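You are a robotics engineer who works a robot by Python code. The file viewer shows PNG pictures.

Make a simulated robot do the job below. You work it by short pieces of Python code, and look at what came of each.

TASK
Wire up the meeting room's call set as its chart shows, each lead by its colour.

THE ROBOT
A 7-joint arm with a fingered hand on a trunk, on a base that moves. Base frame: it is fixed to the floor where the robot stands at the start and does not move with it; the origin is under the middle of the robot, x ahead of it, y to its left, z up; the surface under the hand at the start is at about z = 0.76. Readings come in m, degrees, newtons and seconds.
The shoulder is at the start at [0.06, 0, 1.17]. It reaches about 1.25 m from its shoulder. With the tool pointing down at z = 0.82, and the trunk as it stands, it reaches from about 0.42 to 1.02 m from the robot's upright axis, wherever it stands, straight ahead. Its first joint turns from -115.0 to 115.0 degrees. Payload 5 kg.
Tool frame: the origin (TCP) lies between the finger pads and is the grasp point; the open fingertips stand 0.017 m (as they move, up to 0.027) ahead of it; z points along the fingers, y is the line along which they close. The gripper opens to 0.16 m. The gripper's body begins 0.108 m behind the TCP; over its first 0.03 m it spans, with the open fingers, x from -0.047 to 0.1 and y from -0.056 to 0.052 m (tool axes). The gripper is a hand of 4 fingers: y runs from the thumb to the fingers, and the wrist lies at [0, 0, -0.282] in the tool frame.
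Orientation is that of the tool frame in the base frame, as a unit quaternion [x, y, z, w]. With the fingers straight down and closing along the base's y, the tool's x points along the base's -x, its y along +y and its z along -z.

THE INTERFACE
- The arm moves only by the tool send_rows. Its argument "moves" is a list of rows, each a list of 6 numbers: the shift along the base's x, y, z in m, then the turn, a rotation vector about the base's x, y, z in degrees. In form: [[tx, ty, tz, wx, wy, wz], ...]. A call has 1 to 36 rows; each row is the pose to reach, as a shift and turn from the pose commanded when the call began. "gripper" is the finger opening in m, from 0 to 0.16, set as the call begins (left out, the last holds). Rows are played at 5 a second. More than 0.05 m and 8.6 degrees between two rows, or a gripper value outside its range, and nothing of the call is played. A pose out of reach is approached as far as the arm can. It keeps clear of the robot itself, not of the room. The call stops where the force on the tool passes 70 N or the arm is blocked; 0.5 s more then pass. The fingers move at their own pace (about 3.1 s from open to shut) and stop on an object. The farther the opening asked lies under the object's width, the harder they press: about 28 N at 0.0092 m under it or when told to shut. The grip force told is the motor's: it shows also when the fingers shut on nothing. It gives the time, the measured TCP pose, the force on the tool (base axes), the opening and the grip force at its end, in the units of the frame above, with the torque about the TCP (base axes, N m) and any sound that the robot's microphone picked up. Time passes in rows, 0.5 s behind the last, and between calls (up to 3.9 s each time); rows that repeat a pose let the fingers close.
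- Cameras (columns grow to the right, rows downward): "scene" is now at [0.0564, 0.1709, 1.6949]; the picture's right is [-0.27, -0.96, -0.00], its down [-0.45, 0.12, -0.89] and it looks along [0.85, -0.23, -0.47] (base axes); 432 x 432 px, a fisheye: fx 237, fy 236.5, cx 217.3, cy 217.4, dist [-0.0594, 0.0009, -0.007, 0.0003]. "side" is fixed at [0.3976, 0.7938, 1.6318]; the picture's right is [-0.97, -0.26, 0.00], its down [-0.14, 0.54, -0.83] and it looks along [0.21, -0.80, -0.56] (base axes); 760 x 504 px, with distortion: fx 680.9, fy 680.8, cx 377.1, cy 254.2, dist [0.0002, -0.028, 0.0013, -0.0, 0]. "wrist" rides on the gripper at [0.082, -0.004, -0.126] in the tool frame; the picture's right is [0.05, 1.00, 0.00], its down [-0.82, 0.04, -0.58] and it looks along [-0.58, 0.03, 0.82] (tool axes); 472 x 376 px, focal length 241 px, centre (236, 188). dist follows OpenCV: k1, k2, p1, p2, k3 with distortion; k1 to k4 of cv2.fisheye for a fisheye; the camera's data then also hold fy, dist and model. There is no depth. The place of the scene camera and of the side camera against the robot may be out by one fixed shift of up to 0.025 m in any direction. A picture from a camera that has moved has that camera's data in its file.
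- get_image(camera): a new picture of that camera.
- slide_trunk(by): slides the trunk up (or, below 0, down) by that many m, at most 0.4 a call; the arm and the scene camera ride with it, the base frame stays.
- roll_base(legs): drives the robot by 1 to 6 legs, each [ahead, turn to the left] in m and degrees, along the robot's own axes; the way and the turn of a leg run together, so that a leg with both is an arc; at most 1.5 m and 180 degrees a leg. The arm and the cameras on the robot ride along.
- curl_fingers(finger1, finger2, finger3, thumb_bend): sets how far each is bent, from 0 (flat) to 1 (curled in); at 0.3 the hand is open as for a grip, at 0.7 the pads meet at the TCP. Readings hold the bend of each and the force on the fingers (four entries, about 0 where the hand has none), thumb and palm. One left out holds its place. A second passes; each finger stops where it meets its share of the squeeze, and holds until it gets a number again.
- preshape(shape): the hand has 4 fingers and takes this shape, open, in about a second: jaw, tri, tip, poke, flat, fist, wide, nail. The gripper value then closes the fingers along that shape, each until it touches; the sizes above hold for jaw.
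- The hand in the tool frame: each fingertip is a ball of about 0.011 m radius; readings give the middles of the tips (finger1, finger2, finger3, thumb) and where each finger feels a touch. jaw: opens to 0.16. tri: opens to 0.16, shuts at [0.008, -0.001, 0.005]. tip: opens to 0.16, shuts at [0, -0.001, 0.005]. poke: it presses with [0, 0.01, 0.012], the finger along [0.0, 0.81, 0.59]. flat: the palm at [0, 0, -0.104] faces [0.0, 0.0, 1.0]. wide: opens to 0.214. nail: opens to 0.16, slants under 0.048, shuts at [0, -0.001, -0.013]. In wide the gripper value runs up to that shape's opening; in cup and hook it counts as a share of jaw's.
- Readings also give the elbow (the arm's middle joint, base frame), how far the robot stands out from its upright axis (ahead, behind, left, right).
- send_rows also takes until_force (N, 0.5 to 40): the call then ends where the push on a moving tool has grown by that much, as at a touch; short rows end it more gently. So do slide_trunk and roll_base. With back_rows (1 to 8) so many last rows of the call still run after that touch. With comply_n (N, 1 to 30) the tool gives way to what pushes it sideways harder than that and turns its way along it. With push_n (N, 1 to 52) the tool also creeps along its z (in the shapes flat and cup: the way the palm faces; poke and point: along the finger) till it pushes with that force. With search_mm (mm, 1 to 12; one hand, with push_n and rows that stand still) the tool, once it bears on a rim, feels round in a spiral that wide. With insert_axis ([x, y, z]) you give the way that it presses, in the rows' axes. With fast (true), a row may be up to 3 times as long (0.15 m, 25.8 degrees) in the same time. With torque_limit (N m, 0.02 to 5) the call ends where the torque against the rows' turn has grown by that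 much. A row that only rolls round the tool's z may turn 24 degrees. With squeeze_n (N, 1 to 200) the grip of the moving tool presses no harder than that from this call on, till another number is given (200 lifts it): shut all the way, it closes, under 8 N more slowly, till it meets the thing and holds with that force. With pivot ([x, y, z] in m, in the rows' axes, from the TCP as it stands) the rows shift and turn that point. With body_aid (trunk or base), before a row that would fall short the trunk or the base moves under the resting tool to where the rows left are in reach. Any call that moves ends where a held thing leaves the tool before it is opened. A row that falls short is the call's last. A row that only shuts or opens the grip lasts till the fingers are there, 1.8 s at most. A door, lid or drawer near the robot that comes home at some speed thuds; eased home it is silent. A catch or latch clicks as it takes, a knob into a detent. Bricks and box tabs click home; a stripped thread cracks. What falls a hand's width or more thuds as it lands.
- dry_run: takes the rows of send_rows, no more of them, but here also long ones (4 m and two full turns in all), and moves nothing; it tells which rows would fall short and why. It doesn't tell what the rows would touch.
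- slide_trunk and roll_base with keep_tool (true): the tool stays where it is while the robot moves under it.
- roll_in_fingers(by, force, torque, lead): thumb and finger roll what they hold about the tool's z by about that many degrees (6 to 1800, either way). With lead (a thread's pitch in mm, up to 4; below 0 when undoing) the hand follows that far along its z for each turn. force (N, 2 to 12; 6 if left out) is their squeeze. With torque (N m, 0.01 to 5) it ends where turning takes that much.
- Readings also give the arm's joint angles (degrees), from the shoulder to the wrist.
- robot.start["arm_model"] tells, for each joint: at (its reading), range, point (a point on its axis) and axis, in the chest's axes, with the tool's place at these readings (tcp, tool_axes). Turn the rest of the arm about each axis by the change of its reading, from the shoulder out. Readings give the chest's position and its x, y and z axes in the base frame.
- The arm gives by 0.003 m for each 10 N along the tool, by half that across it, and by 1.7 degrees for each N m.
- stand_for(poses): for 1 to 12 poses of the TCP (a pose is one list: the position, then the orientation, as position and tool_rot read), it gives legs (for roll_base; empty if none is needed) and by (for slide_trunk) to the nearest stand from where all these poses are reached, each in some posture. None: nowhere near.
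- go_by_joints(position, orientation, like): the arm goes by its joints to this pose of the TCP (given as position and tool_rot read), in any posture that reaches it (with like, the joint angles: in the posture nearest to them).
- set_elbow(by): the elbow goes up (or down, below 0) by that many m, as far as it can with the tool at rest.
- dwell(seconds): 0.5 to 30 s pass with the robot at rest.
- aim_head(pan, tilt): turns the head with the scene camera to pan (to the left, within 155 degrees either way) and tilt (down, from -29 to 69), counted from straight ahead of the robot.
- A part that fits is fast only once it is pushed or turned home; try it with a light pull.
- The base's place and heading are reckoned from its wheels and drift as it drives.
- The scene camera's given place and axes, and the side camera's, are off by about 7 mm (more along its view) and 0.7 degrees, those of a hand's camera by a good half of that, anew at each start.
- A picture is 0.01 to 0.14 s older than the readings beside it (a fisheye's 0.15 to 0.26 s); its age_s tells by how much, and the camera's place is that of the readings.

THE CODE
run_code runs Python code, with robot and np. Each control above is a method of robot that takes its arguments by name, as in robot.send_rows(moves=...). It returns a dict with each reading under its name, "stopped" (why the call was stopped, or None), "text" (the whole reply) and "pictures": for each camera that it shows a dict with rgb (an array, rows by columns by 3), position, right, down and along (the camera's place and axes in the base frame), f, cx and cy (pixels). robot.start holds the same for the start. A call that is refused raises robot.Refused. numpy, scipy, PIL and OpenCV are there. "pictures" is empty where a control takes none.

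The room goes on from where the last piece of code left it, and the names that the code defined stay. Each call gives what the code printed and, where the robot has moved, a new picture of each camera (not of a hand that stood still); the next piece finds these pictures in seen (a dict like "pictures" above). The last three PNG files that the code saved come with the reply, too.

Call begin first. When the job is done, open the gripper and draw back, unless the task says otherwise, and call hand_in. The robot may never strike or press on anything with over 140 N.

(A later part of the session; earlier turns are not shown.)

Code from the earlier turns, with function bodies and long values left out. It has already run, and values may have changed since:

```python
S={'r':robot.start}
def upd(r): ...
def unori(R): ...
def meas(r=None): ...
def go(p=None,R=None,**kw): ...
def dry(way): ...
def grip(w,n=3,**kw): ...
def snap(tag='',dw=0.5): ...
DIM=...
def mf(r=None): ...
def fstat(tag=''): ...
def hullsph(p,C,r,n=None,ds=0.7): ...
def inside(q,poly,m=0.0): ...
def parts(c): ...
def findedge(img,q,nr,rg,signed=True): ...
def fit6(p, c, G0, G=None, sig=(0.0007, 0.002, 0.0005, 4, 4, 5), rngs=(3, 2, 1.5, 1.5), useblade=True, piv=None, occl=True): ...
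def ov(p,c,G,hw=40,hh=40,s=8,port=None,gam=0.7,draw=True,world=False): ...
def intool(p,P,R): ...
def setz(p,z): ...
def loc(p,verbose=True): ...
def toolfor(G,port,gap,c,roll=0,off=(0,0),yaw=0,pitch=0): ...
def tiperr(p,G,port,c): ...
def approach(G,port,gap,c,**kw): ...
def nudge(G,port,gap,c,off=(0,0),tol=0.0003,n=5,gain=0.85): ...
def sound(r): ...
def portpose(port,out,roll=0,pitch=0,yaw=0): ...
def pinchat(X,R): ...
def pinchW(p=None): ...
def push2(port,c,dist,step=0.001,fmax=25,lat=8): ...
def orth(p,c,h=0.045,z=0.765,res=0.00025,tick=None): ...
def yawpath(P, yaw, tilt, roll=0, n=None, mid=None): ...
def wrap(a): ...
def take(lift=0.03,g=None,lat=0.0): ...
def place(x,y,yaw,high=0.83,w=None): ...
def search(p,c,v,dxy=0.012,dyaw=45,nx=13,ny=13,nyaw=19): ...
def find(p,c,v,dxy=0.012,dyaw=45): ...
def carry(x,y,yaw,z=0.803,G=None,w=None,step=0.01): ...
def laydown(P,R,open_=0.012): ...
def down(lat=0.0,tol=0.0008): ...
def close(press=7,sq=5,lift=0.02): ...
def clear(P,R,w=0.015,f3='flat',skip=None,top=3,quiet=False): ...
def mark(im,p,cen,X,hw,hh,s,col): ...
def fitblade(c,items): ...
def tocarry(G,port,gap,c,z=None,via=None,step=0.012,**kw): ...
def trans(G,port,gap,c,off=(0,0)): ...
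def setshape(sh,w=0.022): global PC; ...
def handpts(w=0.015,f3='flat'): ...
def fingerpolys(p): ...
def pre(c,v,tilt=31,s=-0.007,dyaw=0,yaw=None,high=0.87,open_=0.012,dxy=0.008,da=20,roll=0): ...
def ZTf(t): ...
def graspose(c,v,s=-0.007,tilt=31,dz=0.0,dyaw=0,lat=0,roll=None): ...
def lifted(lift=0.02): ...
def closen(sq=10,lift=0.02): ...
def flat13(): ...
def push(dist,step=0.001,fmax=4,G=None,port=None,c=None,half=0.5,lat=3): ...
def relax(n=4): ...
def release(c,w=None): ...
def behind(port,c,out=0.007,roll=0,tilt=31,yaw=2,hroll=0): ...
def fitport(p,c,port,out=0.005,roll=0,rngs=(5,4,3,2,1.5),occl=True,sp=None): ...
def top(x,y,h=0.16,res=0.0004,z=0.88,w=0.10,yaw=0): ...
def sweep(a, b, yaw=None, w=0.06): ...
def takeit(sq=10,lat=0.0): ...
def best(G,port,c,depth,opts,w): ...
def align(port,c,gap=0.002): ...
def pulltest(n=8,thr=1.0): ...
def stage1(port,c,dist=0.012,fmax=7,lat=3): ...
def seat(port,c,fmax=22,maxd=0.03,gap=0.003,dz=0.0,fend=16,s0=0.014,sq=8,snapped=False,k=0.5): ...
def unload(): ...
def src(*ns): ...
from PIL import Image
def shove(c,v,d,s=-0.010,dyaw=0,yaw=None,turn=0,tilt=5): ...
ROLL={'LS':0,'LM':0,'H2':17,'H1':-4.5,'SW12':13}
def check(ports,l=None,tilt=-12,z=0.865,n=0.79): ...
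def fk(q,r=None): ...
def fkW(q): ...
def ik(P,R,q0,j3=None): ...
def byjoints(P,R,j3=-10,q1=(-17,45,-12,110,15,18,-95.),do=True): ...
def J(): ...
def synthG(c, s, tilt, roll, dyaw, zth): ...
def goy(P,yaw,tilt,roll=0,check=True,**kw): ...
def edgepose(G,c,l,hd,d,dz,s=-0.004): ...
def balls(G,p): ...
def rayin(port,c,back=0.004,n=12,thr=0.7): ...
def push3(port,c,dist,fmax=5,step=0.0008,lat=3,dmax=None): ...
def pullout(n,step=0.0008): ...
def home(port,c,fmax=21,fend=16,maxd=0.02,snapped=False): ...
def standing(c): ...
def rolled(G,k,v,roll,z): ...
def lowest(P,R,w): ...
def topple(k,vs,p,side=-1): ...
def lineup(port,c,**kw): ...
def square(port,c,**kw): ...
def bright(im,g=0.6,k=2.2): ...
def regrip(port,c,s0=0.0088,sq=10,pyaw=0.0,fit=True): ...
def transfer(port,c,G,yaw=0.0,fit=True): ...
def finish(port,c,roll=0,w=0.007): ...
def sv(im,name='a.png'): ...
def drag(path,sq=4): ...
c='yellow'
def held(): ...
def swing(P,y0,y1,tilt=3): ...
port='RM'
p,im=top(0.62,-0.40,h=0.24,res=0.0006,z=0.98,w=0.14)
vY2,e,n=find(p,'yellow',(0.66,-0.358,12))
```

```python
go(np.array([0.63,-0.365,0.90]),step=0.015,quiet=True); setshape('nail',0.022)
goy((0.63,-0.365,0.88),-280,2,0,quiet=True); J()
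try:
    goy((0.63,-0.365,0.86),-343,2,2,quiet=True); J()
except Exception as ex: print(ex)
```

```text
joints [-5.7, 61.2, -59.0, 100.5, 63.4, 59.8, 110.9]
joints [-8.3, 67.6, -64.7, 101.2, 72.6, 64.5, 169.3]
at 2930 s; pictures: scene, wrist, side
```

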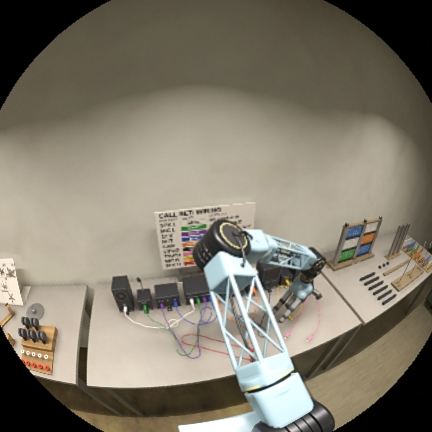

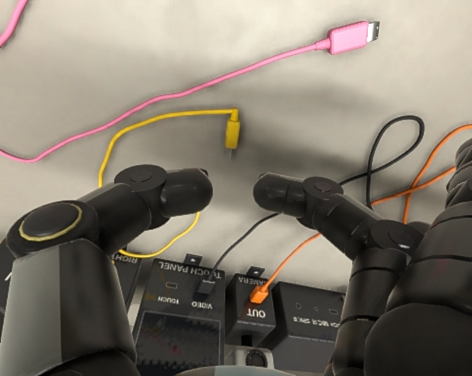

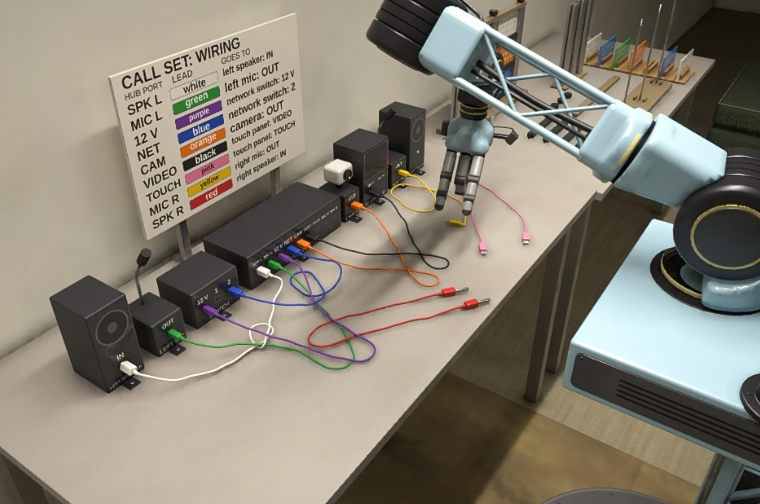

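```python
im=pre(c,vY2,tilt=12,s=-0.003,open_=0.011,roll=3.5,dyaw=4,yaw=-343,high=0.86); sv(im,'a.png'); J()
print(unori(meas()[1]),unori(S['cmd'][1]),meas()[0]-S['cmd'][0])
d=S['pre']; P,R=graspose(c,d['v'],d['s'],d['tilt'],0,d['dyaw']); print([ (P+R.apply(t)).round(4) for t in d['p']['tips']]); print(dry([(P,R)]))
```

```text
pre [   0.6562   -0.3601 -347.7679] 0.11 79 w 0.0227
clearance mm [('relRM:th', np.float64(162.4)), ('plugRM:th', np.float64(173.9))]
joints [-2.1, 68.6, -56.0, 103.3, 85.6, 60.9, 158.1]
[16.3673 12.2026  3.3555] [16.5305 12.      3.5   ] [-0.001  -0.0033  0.0001]
[array([ 0.5702, -0.2543,  0.7772]), array([ 0.6269, -0.3436,  0.7737]), array([ 0.6269, -0.24  ,  0.7876]), array([ 0.6392, -0.388 ,  0.7732])]
every row is in reach
fingertips at the last pose, as now bent (base frame): [[0.544, -0.468, 0.776], [0.568, -0.571, 0.774], [0.603, -0.474, 0.787], [0.565, -0.617, 0.773]]
at 2932 s; pictures: scene, wrist, side, a.png
```

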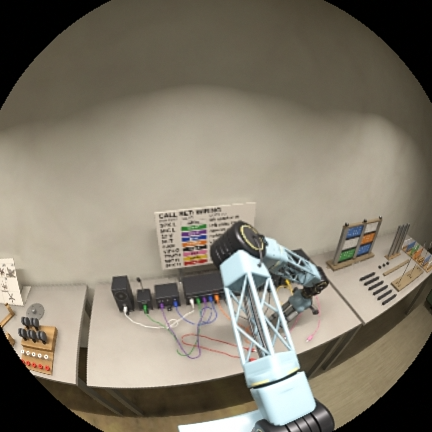

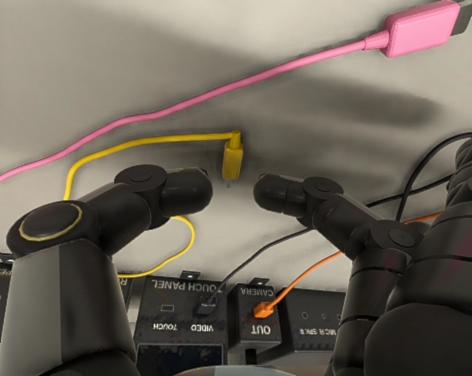

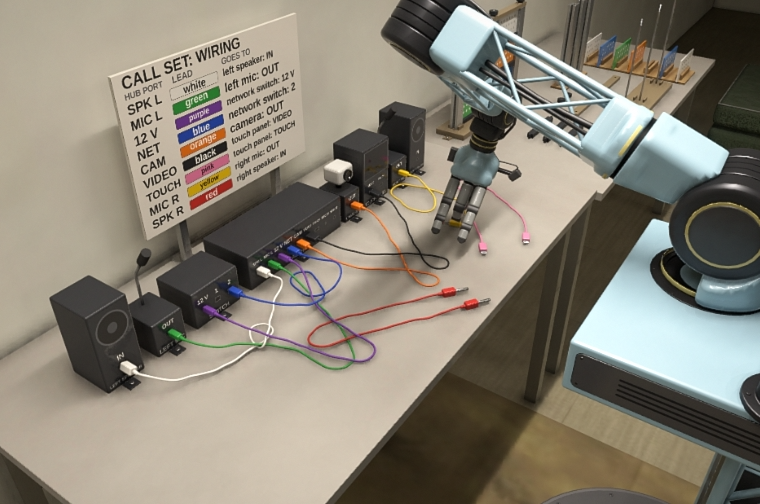

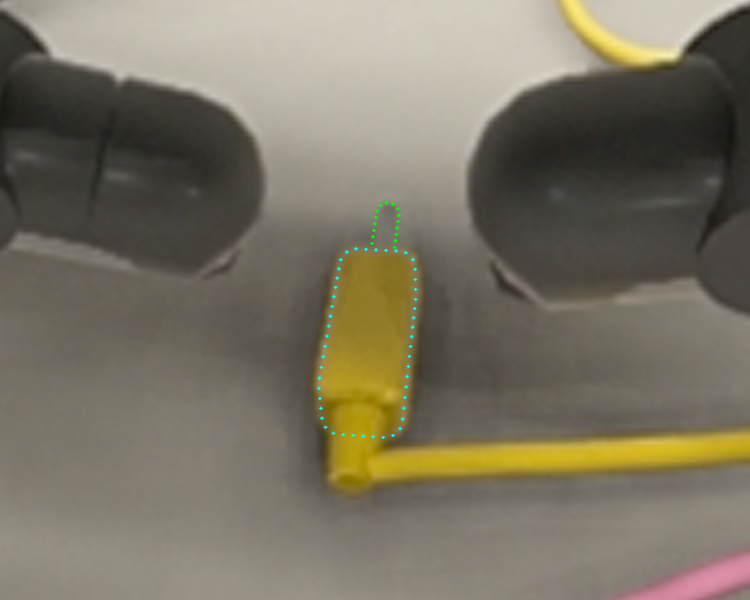

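```python
im=takeit(10); sv(im); J()
```

```text
touchdown 4 [ 0.6363 -0.362   0.7613] [ 0.83 -0.59  2.67] [0.1, 0.1, 0.0, 0.0, 2.0, 0.1] [None, None, None, [0.0078, -0.0187, -0.002]]
down [   0.6569   -0.3588 -349.1596] 0.14 78 s -3.2 lat -0.4 h 7.6
closed bend [0.13, 0.74, 0.26, 0.58] ff [3.5, 8.6, 0.0, 0.1, 8.4, 0.0] tips [-0.0012, 0.0125, -0.0121] [0.0001, -0.0181, -0.014] touch [[0.0322, 0.1123, 0.0022], [0.0021, 0.005, -0.0115], None, [-0.0011, -0.0086, -0.0119]] F [-0.8  1.8  3.3]
lift bend [0.22, 0.73, 0.22, 0.58] ff [0.0, 5.1, 0.0, 0.0, 5.0, 0.0] tips [-0.0012, 0.0125, -0.0121] [0.0001, -0.0181, -0.014] touch [None, [0.0001, 0.005, -0.0119], None, [-0.0014, -0.0078, -0.0108]] F [-0.4 -0.5 -0.1]
fit6 d(mm) [-0.96 -1.06 -0.47] rot(r,p,y) [ 2.1  1.1 -2.3] res 0.15 n 37 23
balls from rear centre (mm) [ 2.6 13.1  7.4] [  6.3 -17.3   8.7] hand vs plug ytr [ 7.8 13.   1. ]
flat bend [0.09, 0.73, 0.03, 0.58] ff [0.0, 5.0, 0.0, 0.1, 5.0, 0.0] tips [-0.0012, 0.0125, -0.0121] [0.0001, -0.0181, -0.014] touch [None, [0.0009, 0.005, -0.0122], None, [-0.0009, -0.0085, -0.0107]] F [ 0.1  0.2 -0.2]
joints [-2.3, 69.0, -55.9, 103.5, 86.2, 60.8, 157.9]
at 2953 s; pictures: scene, wrist, side, a.png
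```

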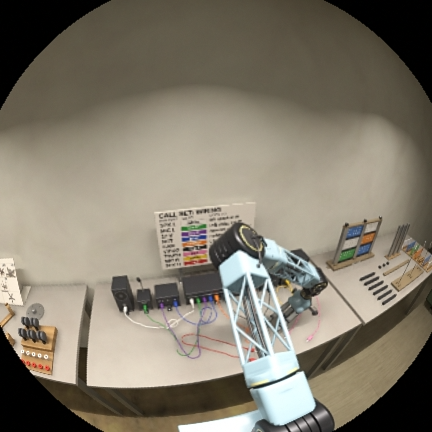

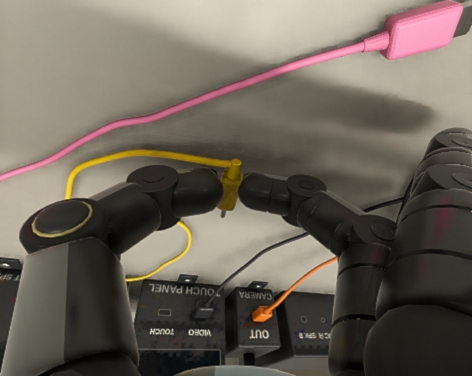

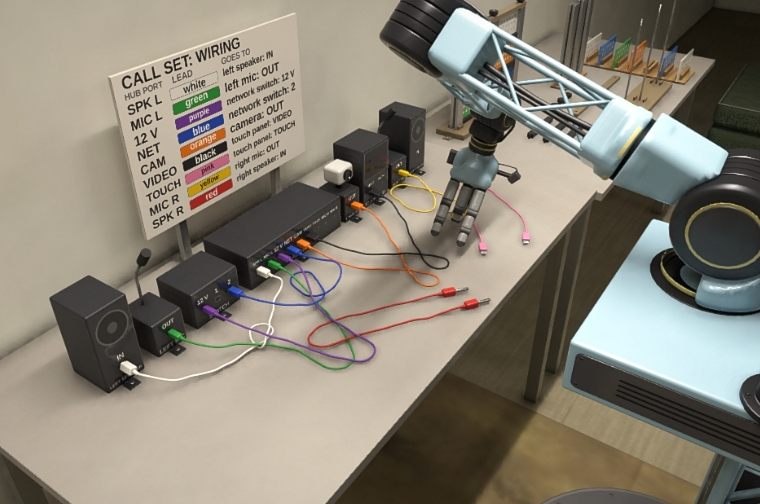

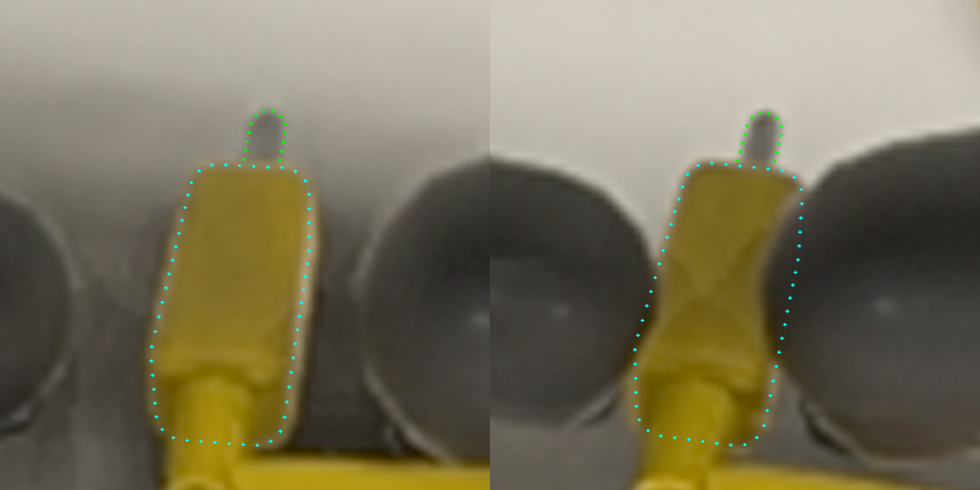

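```python
grip(0.0,2,squeeze_n=10); upd(robot.dwell(seconds=1.0)); fstat('re'); flat13()
p=snap('lift'); G=fit6(p,c,S['hold']['G'],sig=(0.001,0.002,0.0007,5,4,5)); S['hold']['G']=G; balls(G,p); sv(ov(p,c,G,35,35,7))
```

```text
re bend [0.18, 0.73, 0.21, 0.59] ff [0.1, 5.1, 0.1, 0.1, 4.8, 0.0] tips [-0.0001, 0.0133, -0.0102] [0.0001, -0.0181, -0.014] touch [None, [0.0012, 0.0054, -0.0107], None, [-0.0013, -0.0077, -0.0108]] F [-0.3 -0.1 -0.4]
flat bend [0.1, 0.73, 0.02, 0.59] ff [0.0, 5.0, 0.0, 0.0, 4.9, 0.0] tips [-0.0007, 0.0129, -0.012] [0.0001, -0.0181, -0.014] touch [None, [0.001, 0.0051, -0.0109], None, [-0.0014, -0.0074, -0.0112]] F [-0.1  0.4 -0.1]
fit6 d(mm) [-0.16  0.21 -0.01] rot(r,p,y) [ 0.8 -0.   0.1] res 0.15 n 38 23
balls from rear centre (mm) [ 2.7 13.3  7.1] [  6.4 -17.5   9. ] hand vs plug ytr [ 7.7 12.9  0.1]
at 2961 s; pictures: scene, wrist, side, a.png
```

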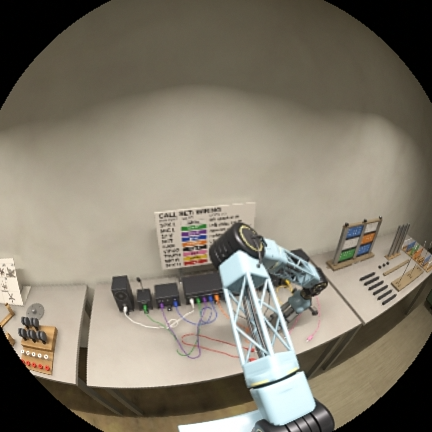

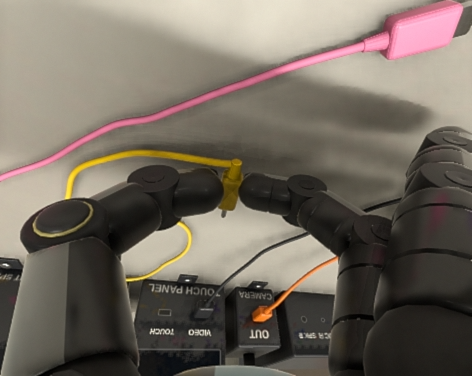

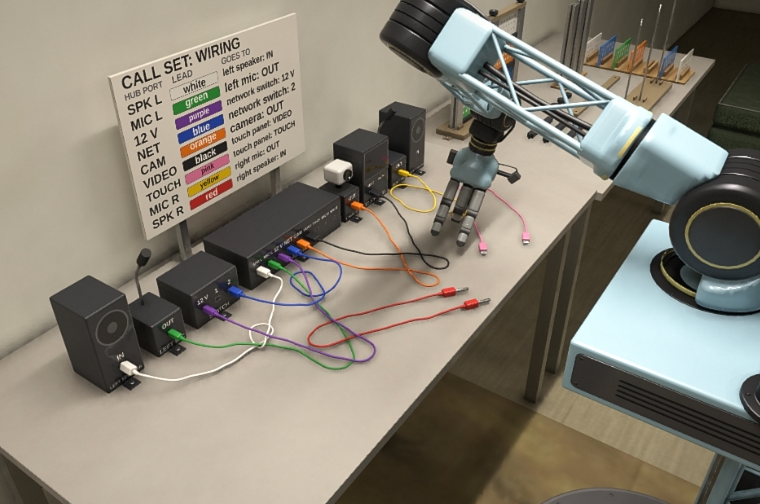

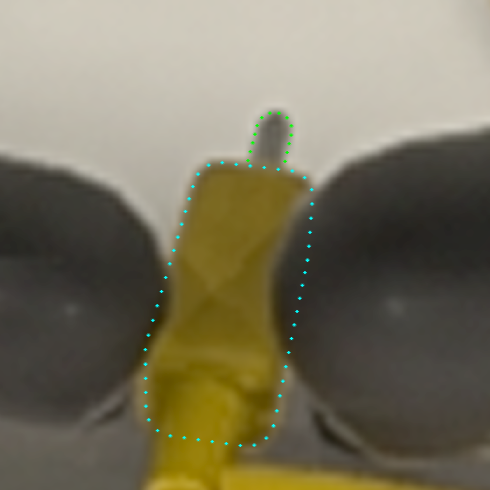

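```python
P,R=carry(0.672,-0.335,115,z=0.785,G=S['hold']['G0'],w=-240,step=0.005); J(); fstat()
p=snap('lift'); G=fit6(p,c,S['hold']['G'],sig=(0.001,0.002,0.0007,5,4,5)); S['hold']['G']=G; balls(G,p); sv(ov(p,c,G,35,35,7))
```

```text
joints [0.9, 72.9, -52.3, 81.8, 58.4, 69.5, 83.2]
 bend [0.11, 0.73, 0.02, 0.59] ff [0.1, 5.0, 0.1, 0.0, 4.8, 0.1] tips [-0.0007, 0.0129, -0.012] [0.0001, -0.0181, -0.014] touch [None, [0.0013, 0.0048, -0.0113], None, [-0.0005, -0.0084, -0.0112]] F [ 0.4 -0.4  0.3]
fit6 d(mm) [-0.03  0.16  0.14] rot(r,p,y) [-1.2  0.1  0.3] res 0.15 n 38 23
balls from rear centre (mm) [ 2.8 13.2  7.2] [  6.4 -17.7   8.5] hand vs plug ytr [ 7.4 13.1  1.3]
at 2969 s; pictures: scene, wrist, side, a.png
```

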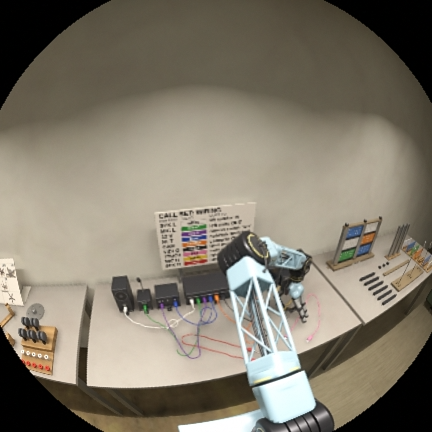

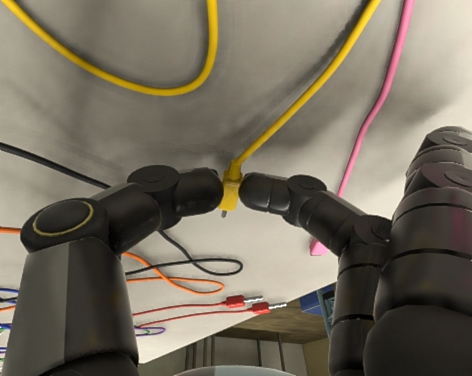

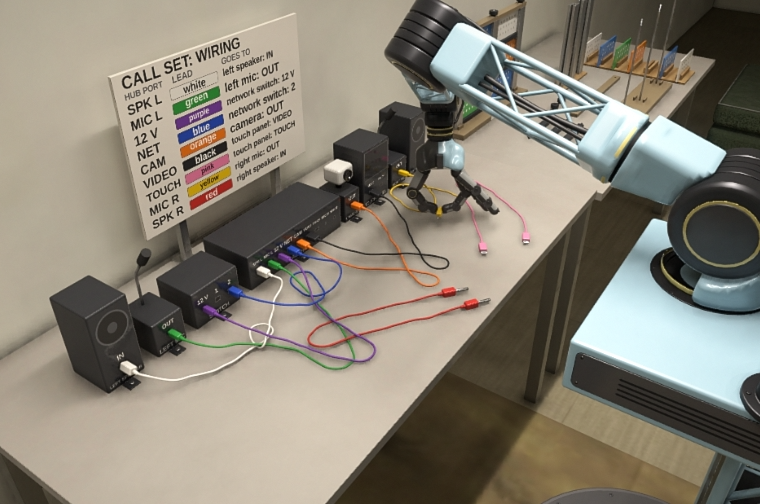

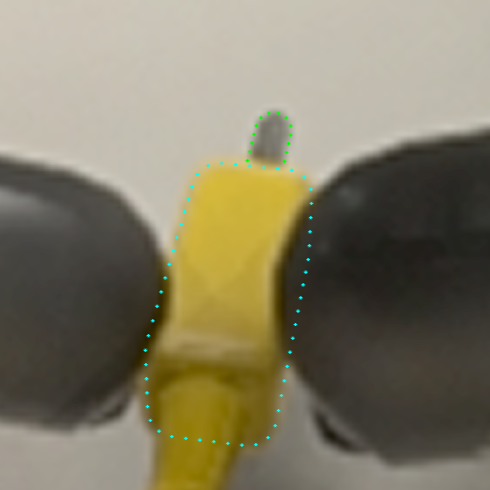

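```python
P,R=carry(0.672,-0.335,100,z=0.782,G=S['hold']['G0'],w=-255,step=0.005)
laydown(P,R,0.011)
p=snap('x'); v,e,n=find(p,c,(0.672,-0.335,100),0.012,40); print(v,e,n)
im=pre(c,v,tilt=12,s=-0.003,open_=0.011,roll=4.0,dyaw=2,yaw=-255,high=0.80); sv(im,'a.png'); J()
d=S['pre']; P,R=graspose(c,d['v'],d['s'],d['tilt'],0,d['dyaw']); print([ (P+R.apply(t)).round(4) for t in d['p']['tips']])
```

```text
touchdown 0 [ 0.6756 -0.3568  0.7631] [ 0.05 -0.19  1.61] [1.4, 4.9, 0.0, 0.0, 4.9, 0.0] [[0.0324, 0.1132, 0.0036], [0.0011, 0.0056, -0.0119], None, [-0.001, -0.0076, -0.0103]]
[ 0.6767 -0.3358 79.8837] 0.21878423860313184 79
pre [   0.6771   -0.3357 -280.0129] 0.09 79 w 0.0218
clearance mm [('relTPV:th', np.float64(76.9)), ('plugTPV:th', np.float64(84.0))]
joints [1.4, 71.9, -53.9, 87.0, 67.5, 69.8, 112.7]
[array([ 0.5463, -0.3722,  0.7782]), array([ 0.652 , -0.3561,  0.7743]), array([ 0.5545, -0.3128,  0.7913]), array([ 0.6962, -0.3628,  0.7729])]
at 2979 s; pictures: scene, wrist, side, a.png
```

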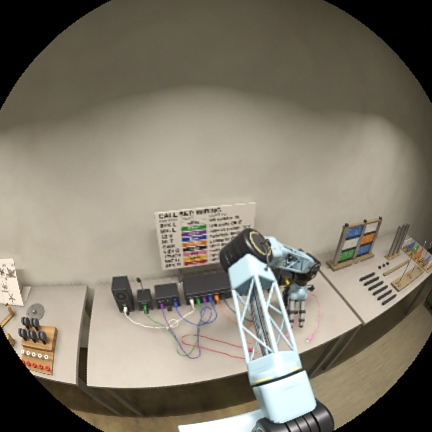

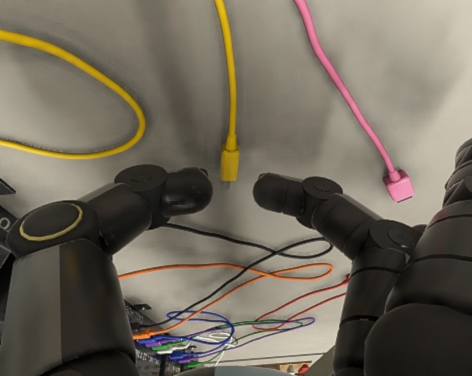

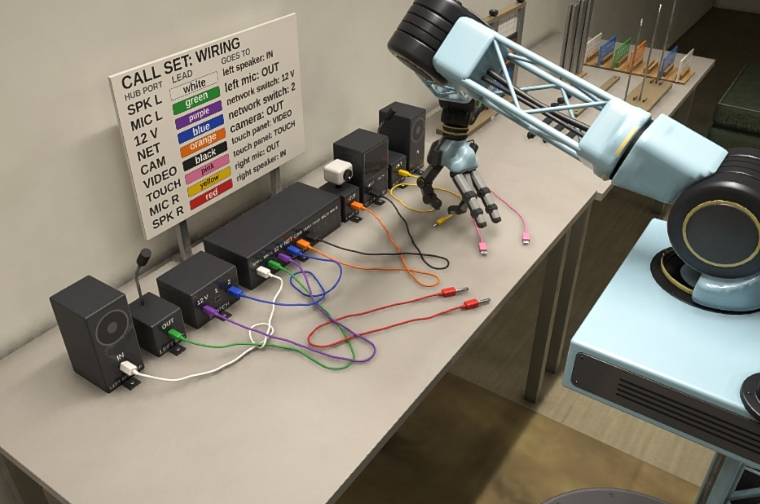

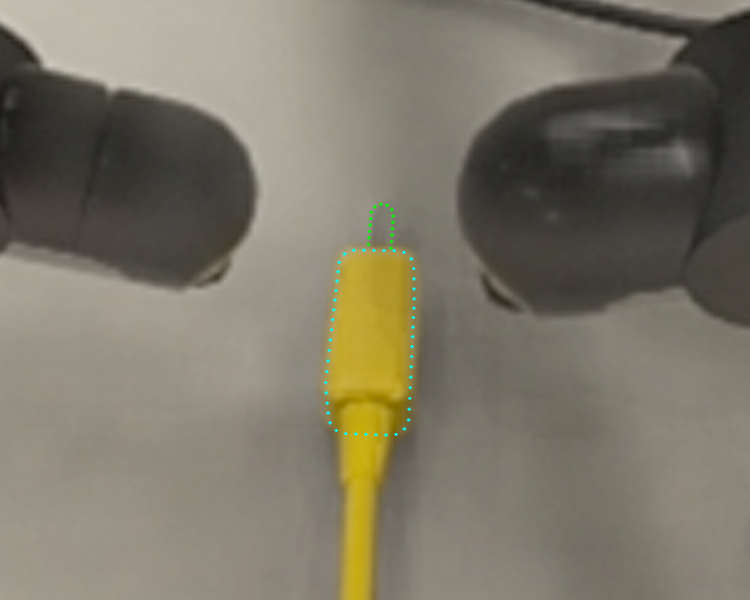

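```python
im=takeit(10); sv(im); J()
```

```text
touchdown 4 [ 0.6725 -0.3574  0.7616] [0.32 0.38 2.15] [0.1, 0.1, 0.0, 0.0, 2.5, 0.1] [None, None, None, [0.0079, -0.0256, -0.0028]]
down [   0.6773   -0.3365 -280.1317] 0.13 79 s -2.4 lat 0.2 h 7.8
closed bend [0.14, 0.74, 0.26, 0.58] ff [3.4, 8.1, 0.1, 0.0, 8.0, 0.1] tips [0.0007, 0.0119, -0.0124] [-0.0003, -0.0184, -0.0142] touch [[0.0322, 0.1098, 0.0044], [-0.0005, 0.0044, -0.0119], None, [0.0005, -0.0082, -0.0119]] F [-1.4  0.2  3. ]
lift bend [0.21, 0.73, 0.21, 0.58] ff [0.1, 4.7, 0.0, 0.0, 4.4, 0.0] tips [0.0002, 0.0134, -0.0104] [0.0002, -0.0178, -0.0145] touch [None, [0.0, 0.004, -0.011], None, [0.0001, -0.0069, -0.0123]] F [ 0.6  0.5 -0.6]
fit6 d(mm) [-0.75 -0.22  0.16] rot(r,p,y) [-0.7  0.   0.3] res 0.11 n 40 14
balls from rear centre (mm) [ 3.2 14.   6.2] [  3.5 -17.5   7.5] hand vs plug ytr [ 2.1 12.2  4.9]
flat bend [0.01, 0.73, 0.04, 0.58] ff [0.0, 4.6, 0.0, 0.0, 4.4, 0.0] tips [0.0002, 0.0134, -0.0104] [0.0002, -0.0178, -0.0145] touch [None, [-0.0002, 0.0038, -0.0108], None, [-0.0001, -0.0074, -0.0121]] F [-0.1  0.3 -0.2]
joints [1.0, 72.6, -54.4, 86.8, 67.8, 70.4, 112.5]
at 3000 s; pictures: scene, wrist, side, a.png
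```

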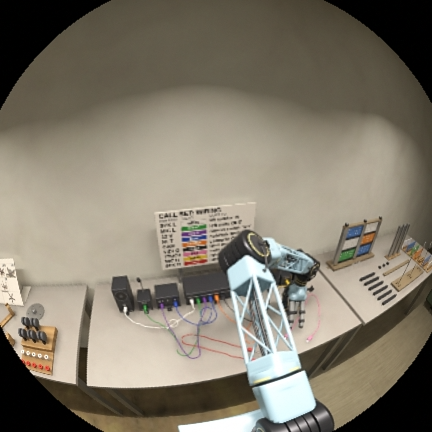

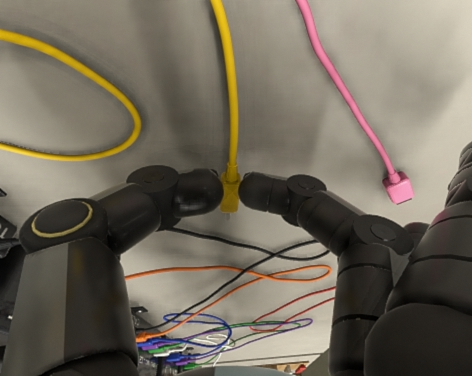

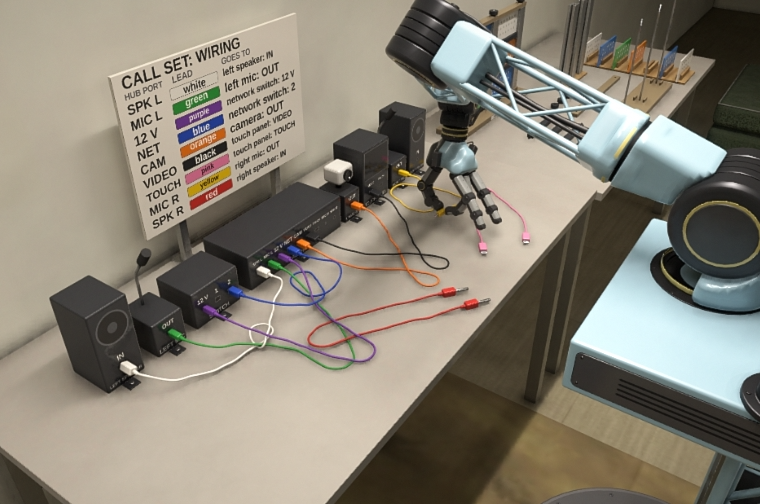

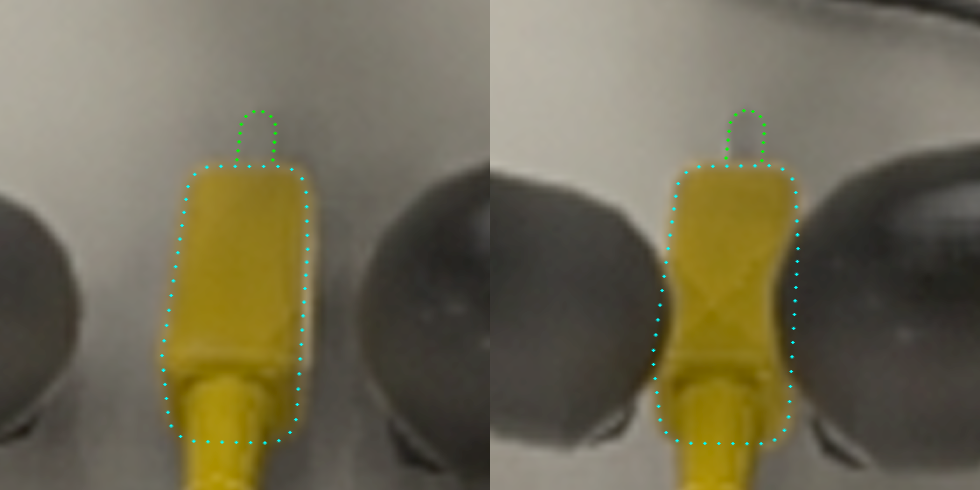

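```python
grip(0.0,3,squeeze_n=13); upd(robot.dwell(seconds=1.0)); fstat('re'); print(S['r'].get('opening'),S['r'].get('grip force')); flat13()
p=snap('lift'); G=fit6(p,c,S['hold']['G'],sig=(0.001,0.002,0.0007,5,4,5)); S['hold']['G']=G; balls(G,p); sv(ov(p,c,G,35,35,7))
```

```text
re bend [0.25, 0.73, 0.26, 0.59] ff [0.0, 5.6, 0.0, 0.1, 5.5, 0.0] tips [0.0003, 0.0131, -0.0118] [0.0003, -0.0173, -0.014] touch [None, [-0.0001, 0.0054, -0.012], None, [0.0002, -0.0072, -0.0106]] F [ 0.1  0.  -0. ]
None None
flat bend [0.04, 0.73, 0.0, 0.59] ff [0.0, 5.6, 0.1, 0.1, 5.4, 0.0] tips [0.0003, 0.0131, -0.0118] [0.0003, -0.0173, -0.014] touch [None, [-0.001, 0.0051, -0.0118], None, [0.0001, -0.0067, -0.0117]] F [-0.3 -0.1 -0.1]
fit6 d(mm) [-0.35  0.1   0.25] rot(r,p,y) [2.3 0.2 0.3] res 0.1 n 38 16
balls from rear centre (mm) [ 3.4 13.4  6.8] [  3.8 -17.    7.6] hand vs plug ytr [ 1.8 12.3  2.6]
at 3008 s; pictures: scene, wrist, side, a.png
```

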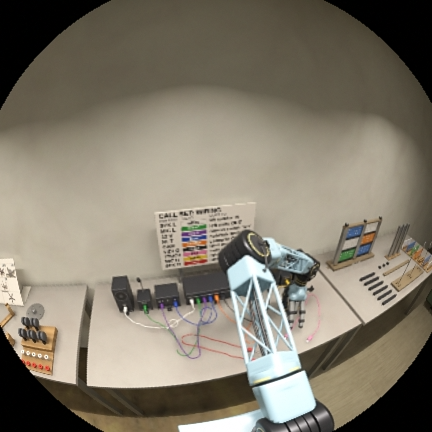

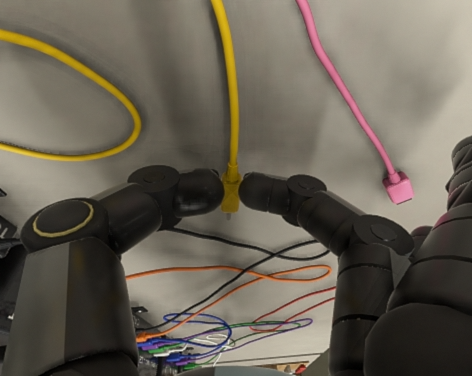

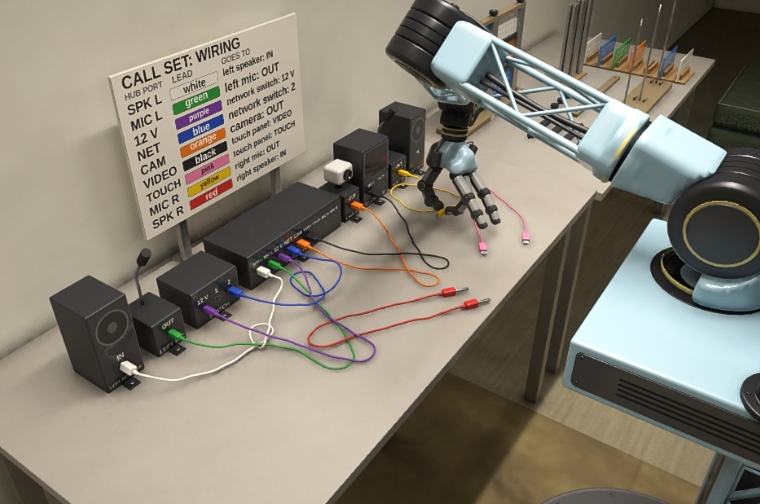

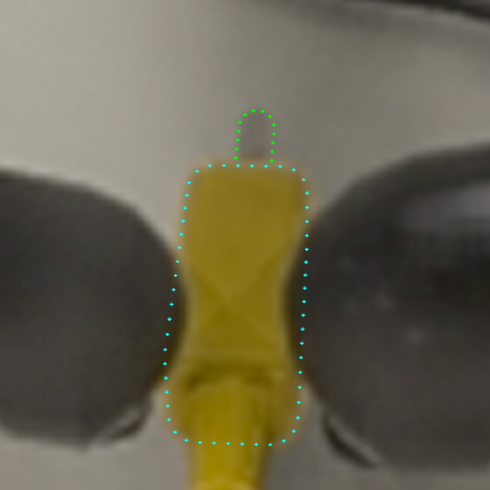

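```python
grip(0.0,3,squeeze_n=20); upd(robot.dwell(seconds=1.0)); fstat('re'); flat13()
p=snap('lift'); G=fit6(p,c,S['hold']['G'],sig=(0.001,0.002,0.0007,5,4,5)); S['hold']['G']=G; balls(G,p)
assert 7<S['r']['finger forces'][1]<12
swing((0.68,-0.37,1.0),S['yaw'],0); fstat()
```

```text
re bend [0.27, 0.73, 0.27, 0.59] ff [0.0, 7.8, 0.0, 0.0, 7.4, 0.0] tips [0.0003, 0.0131, -0.0118] [0.0003, -0.0173, -0.014] touch [None, [0.0002, 0.0051, -0.0119], None, [-0.0002, -0.0076, -0.0119]] F [ 0.   0.2 -0.3]
flat bend [0.0, 0.73, 0.0, 0.59] ff [0.0, 7.7, 0.1, 0.0, 7.4, 0.0] tips [0.0003, 0.0131, -0.0118] [0.0003, -0.0173, -0.014] touch [None, [0.0003, 0.0051, -0.0121], None, [0.0009, -0.0066, -0.0119]] F [-0.2  0.1 -0.2]
fit6 d(mm) [-0.4   0.36  0.18] rot(r,p,y) [-0.8 -0.8 -0.3] res 0.16 n 39 14
balls from rear centre (mm) [ 3.7 13.1  6.8] [  4.3 -17.4   7.1] hand vs plug ytr [ 2.  11.5  3.4]
joints [1.1, 46.0, -43.9, 90.5, 31.9, 58.3, -4.8]
joints [26.0, 36.5, -7.9, 94.1, 8.5, 47.3, -127.8]
 bend [0.0, 0.73, 0.0, 0.59] ff [0.1, 7.6, 0.1, 0.1, 7.5, 0.0] tips [0.0003, 0.0131, -0.0118] [0.0003, -0.0173, -0.014] touch [None, [0.0001, 0.0049, -0.0115], None, [0.0001, -0.0076, -0.011]] F [-0.1  1.4 -0.2]
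at 3030 s; pictures: scene, wrist, side
```

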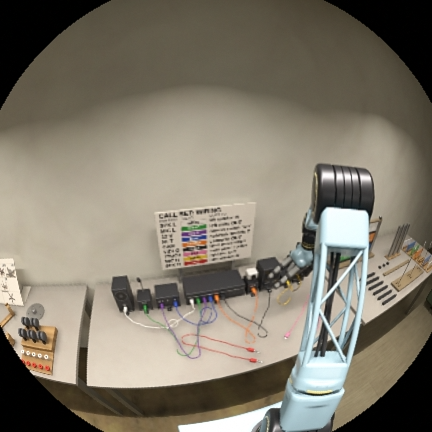

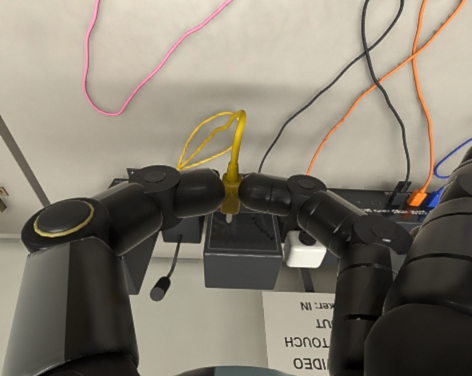

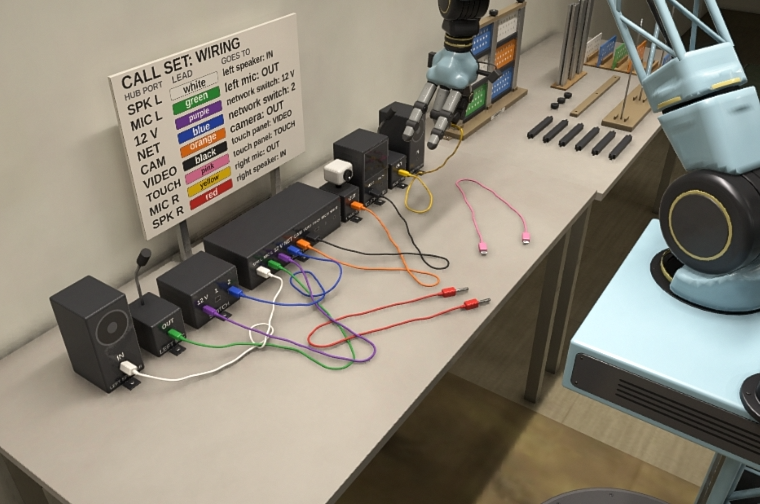

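```python
f0=mf()
for P in [(0.64,-0.35,1.02),(0.60,-0.33,1.04),(0.56,-0.31,1.06)]:
    r=goy(P,0,3,0,step=0.008,hold=3,quiet=True); print(P,mf().round(1),r['finger forces']); assert held()
    if np.linalg.norm(mf())>2.2: break
p=snap('x')
im=robot.get_image(camera='side')['pictures']['side']['rgb']; sv(np.array(Image.fromarray(im[60:260,360:560]).resize((800,800),Image.BICUBIC)))
```

```text
(0.64, -0.35, 1.02) [-0.3  0.  -0.2] [0.0, 7.6, 0.0, 0.0, 7.4, 0.0]
(0.6, -0.33, 1.04) [ 0.1 -0.4  0. ] [0.0, 7.6, 0.1, 0.1, 7.4, 0.1]
(0.56, -0.31, 1.06) [ 0.1  0.  -0.4] [0.1, 7.5, 0.0, 0.0, 7.4, 0.0]
at 3037 s; pictures: scene, wrist, side, a.png
```

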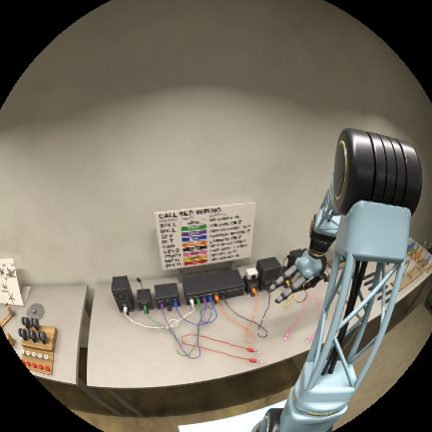

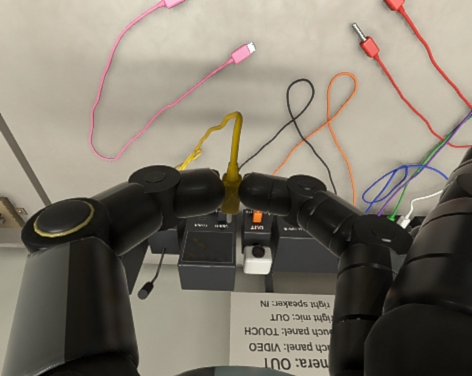

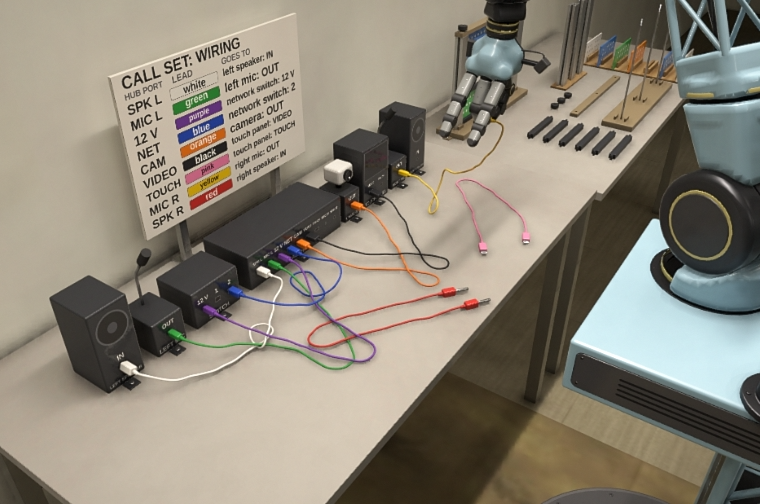

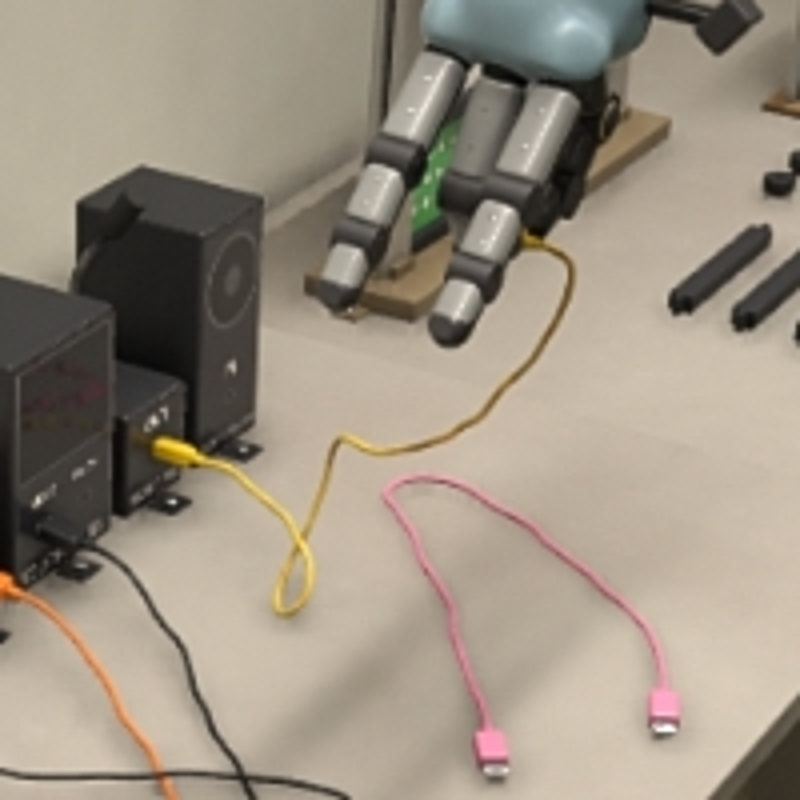

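```python
for P in [(0.55,-0.26,1.08),(0.54,-0.21,1.10),(0.54,-0.16,1.11)]:
    r=goy(P,0,3,0,step=0.008,hold=3,quiet=True); print(P,mf().round(1),r['finger forces']); assert held()
    if np.linalg.norm(mf())>1.5: break
J()
im=robot.get_image(camera='side')['pictures']['side']['rgb']; sv(np.array(Image.fromarray(im[60:260,360:560]).resize((800,800),Image.BICUBIC)))
```

```text
(0.55, -0.26, 1.08) [ 0.2 -0.2 -0.3] [0.0, 7.5, 0.1, 0.0, 7.4, 0.0]
(0.54, -0.21, 1.1) [ 0.2 -0.3 -0.9] [0.0, 7.4, 0.0, 0.0, 7.4, 0.1]
(0.54, -0.16, 1.11) [ 0.2  0.4 -0.3] [0.0, 7.2, 0.0, 0.1, 7.4, 0.0]
joints [15.4, 8.1, -4.3, 122.5, 2.1, 46.5, -110.8]
at 3043 s; pictures: scene, wrist, side, a.png
```

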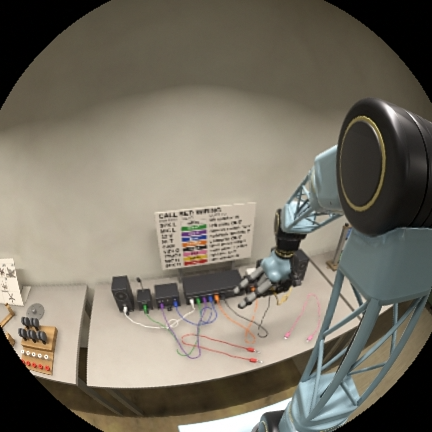

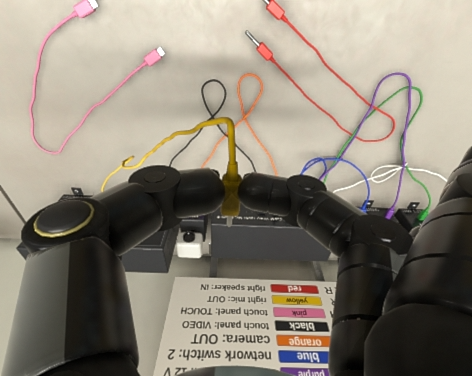

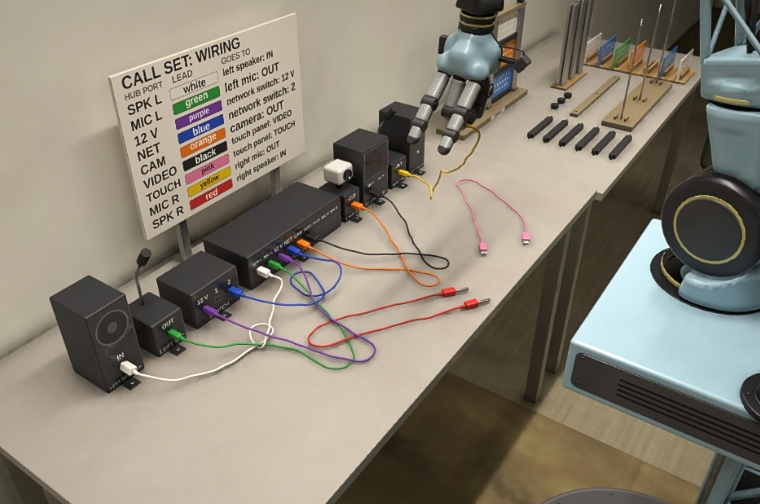

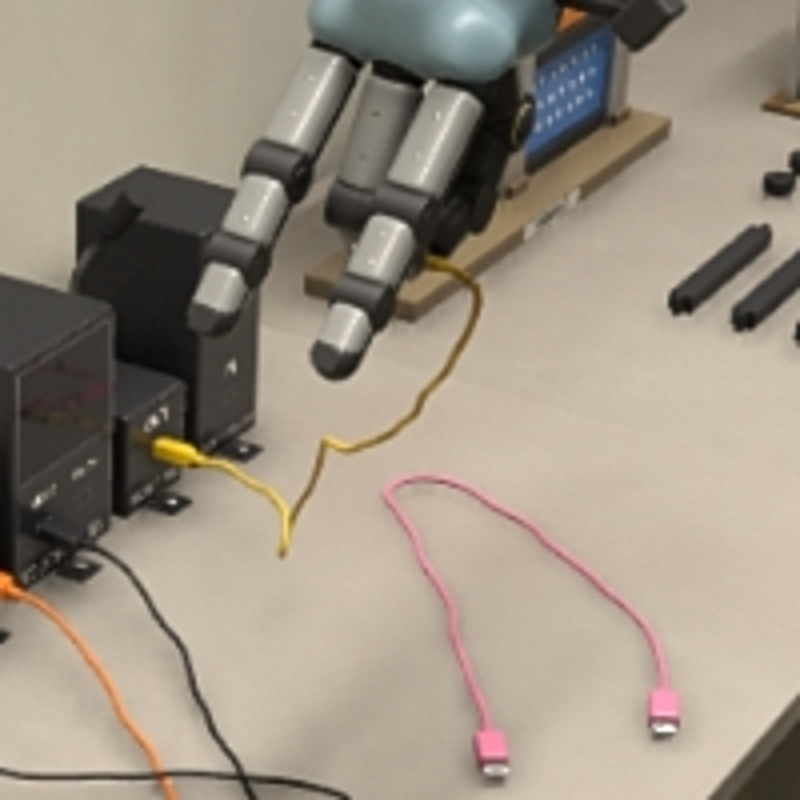

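```python
port='H8'
goy((0.72,-0.15,1.02),0,6,0,step=0.01,astep=3,quiet=True); assert held()
goy((0.745,-0.15,0.86),2,12,8,step=0.01,astep=3,quiet=True); assert held(); J()
best(S['hold']['G'],port,c,0.009,[(0,0,0),(0,0,10),(2,0,10),(0,0,15),(2,0,15)],DIM[c][1]-0.002)
im=lineup(port,c,yaw=1.5,roll=12); sv(im)
```

```text
joints [23.4, 43.8, 8.3, 104.7, 14.3, 23.4, -121.7]
(0, 0, 0) clearance mm [('HUB:f3', np.float64(-8.3)), ('plugH4:f3', np.float64(4.2))]
(0, 0, 10) clearance mm [('HUB:f3', np.float64(-8.3)), ('CAMhead:palm', np.float64(15.1))]
(2, 0, 10) clearance mm [('HUB:f3', np.float64(-4.1)), ('CAMhead:palm', np.float64(13.2))]
(0, 0, 15) clearance mm [('HUB:f3', np.float64(-2.4)), ('CAMhead:palm', np.float64(8.9))]
(2, 0, 15) clearance mm [('HUB:f3', np.float64(-0.3)), ('CAMhead:palm', np.float64(6.7))]
carried bend [0.0, 0.74, 0.0, 0.59] ff [0.0, 6.7, 0.0, 0.1, 6.4, 0.0] tips [-0.0001, 0.0111, -0.0118] [0.0003, -0.0173, -0.014] touch [None, [-0.0003, 0.0057, -0.0088], None, [0.0003, -0.007, -0.0103]] F [-0.2 -0.2 -0.6]
loc 6 shift [-0.21  0.54  0.43] res 0.06 ['L_H5', 'L_H6', 'H7', 'L_H8', 'H9', 'L_H9']
fit6 d(mm) [-0.57 -0.29 -0.12] rot(r,p,y) [ 1.1 -8.6  1.5] res 0.1 n 39 26
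tip-port mm [-69.07  -2.41   5.06] ypr [ 0.8  8.5 12.2]
joints [30.8, 53.1, 15.7, 99.2, 15.8, 24.7, -127.9]
balls from rear centre (mm) [ 3.  11.6  7.3] [  3.  -16.9   7.8] hand vs plug ytr [0.4 3.5 3.3]
clearance mm [('HUB:f3', np.float64(-4.8)), ('CAMhead:palm', np.float64(4.5)), ('CAM:th', np.float64(14.7))]
tip-port mm [-14.91  -0.04  -0.07] ypr [ 0.9  8.6 12.3]
tip-port mm [-5.02 -0.64 -0.48] ypr [ 0.9  8.6 12.3]
tip-port mm [-2.22  0.14  0.46] ypr [ 0.9  8.6 12.3]
tip-port mm [-2.2   0.13  0.49] ypr [ 0.9  8.6 12.3]
tip-port mm [-2.18  0.14  0.49] ypr [ 0.9  8.6 12.3]
at 3066 s; pictures: scene, wrist, side, a.png
```

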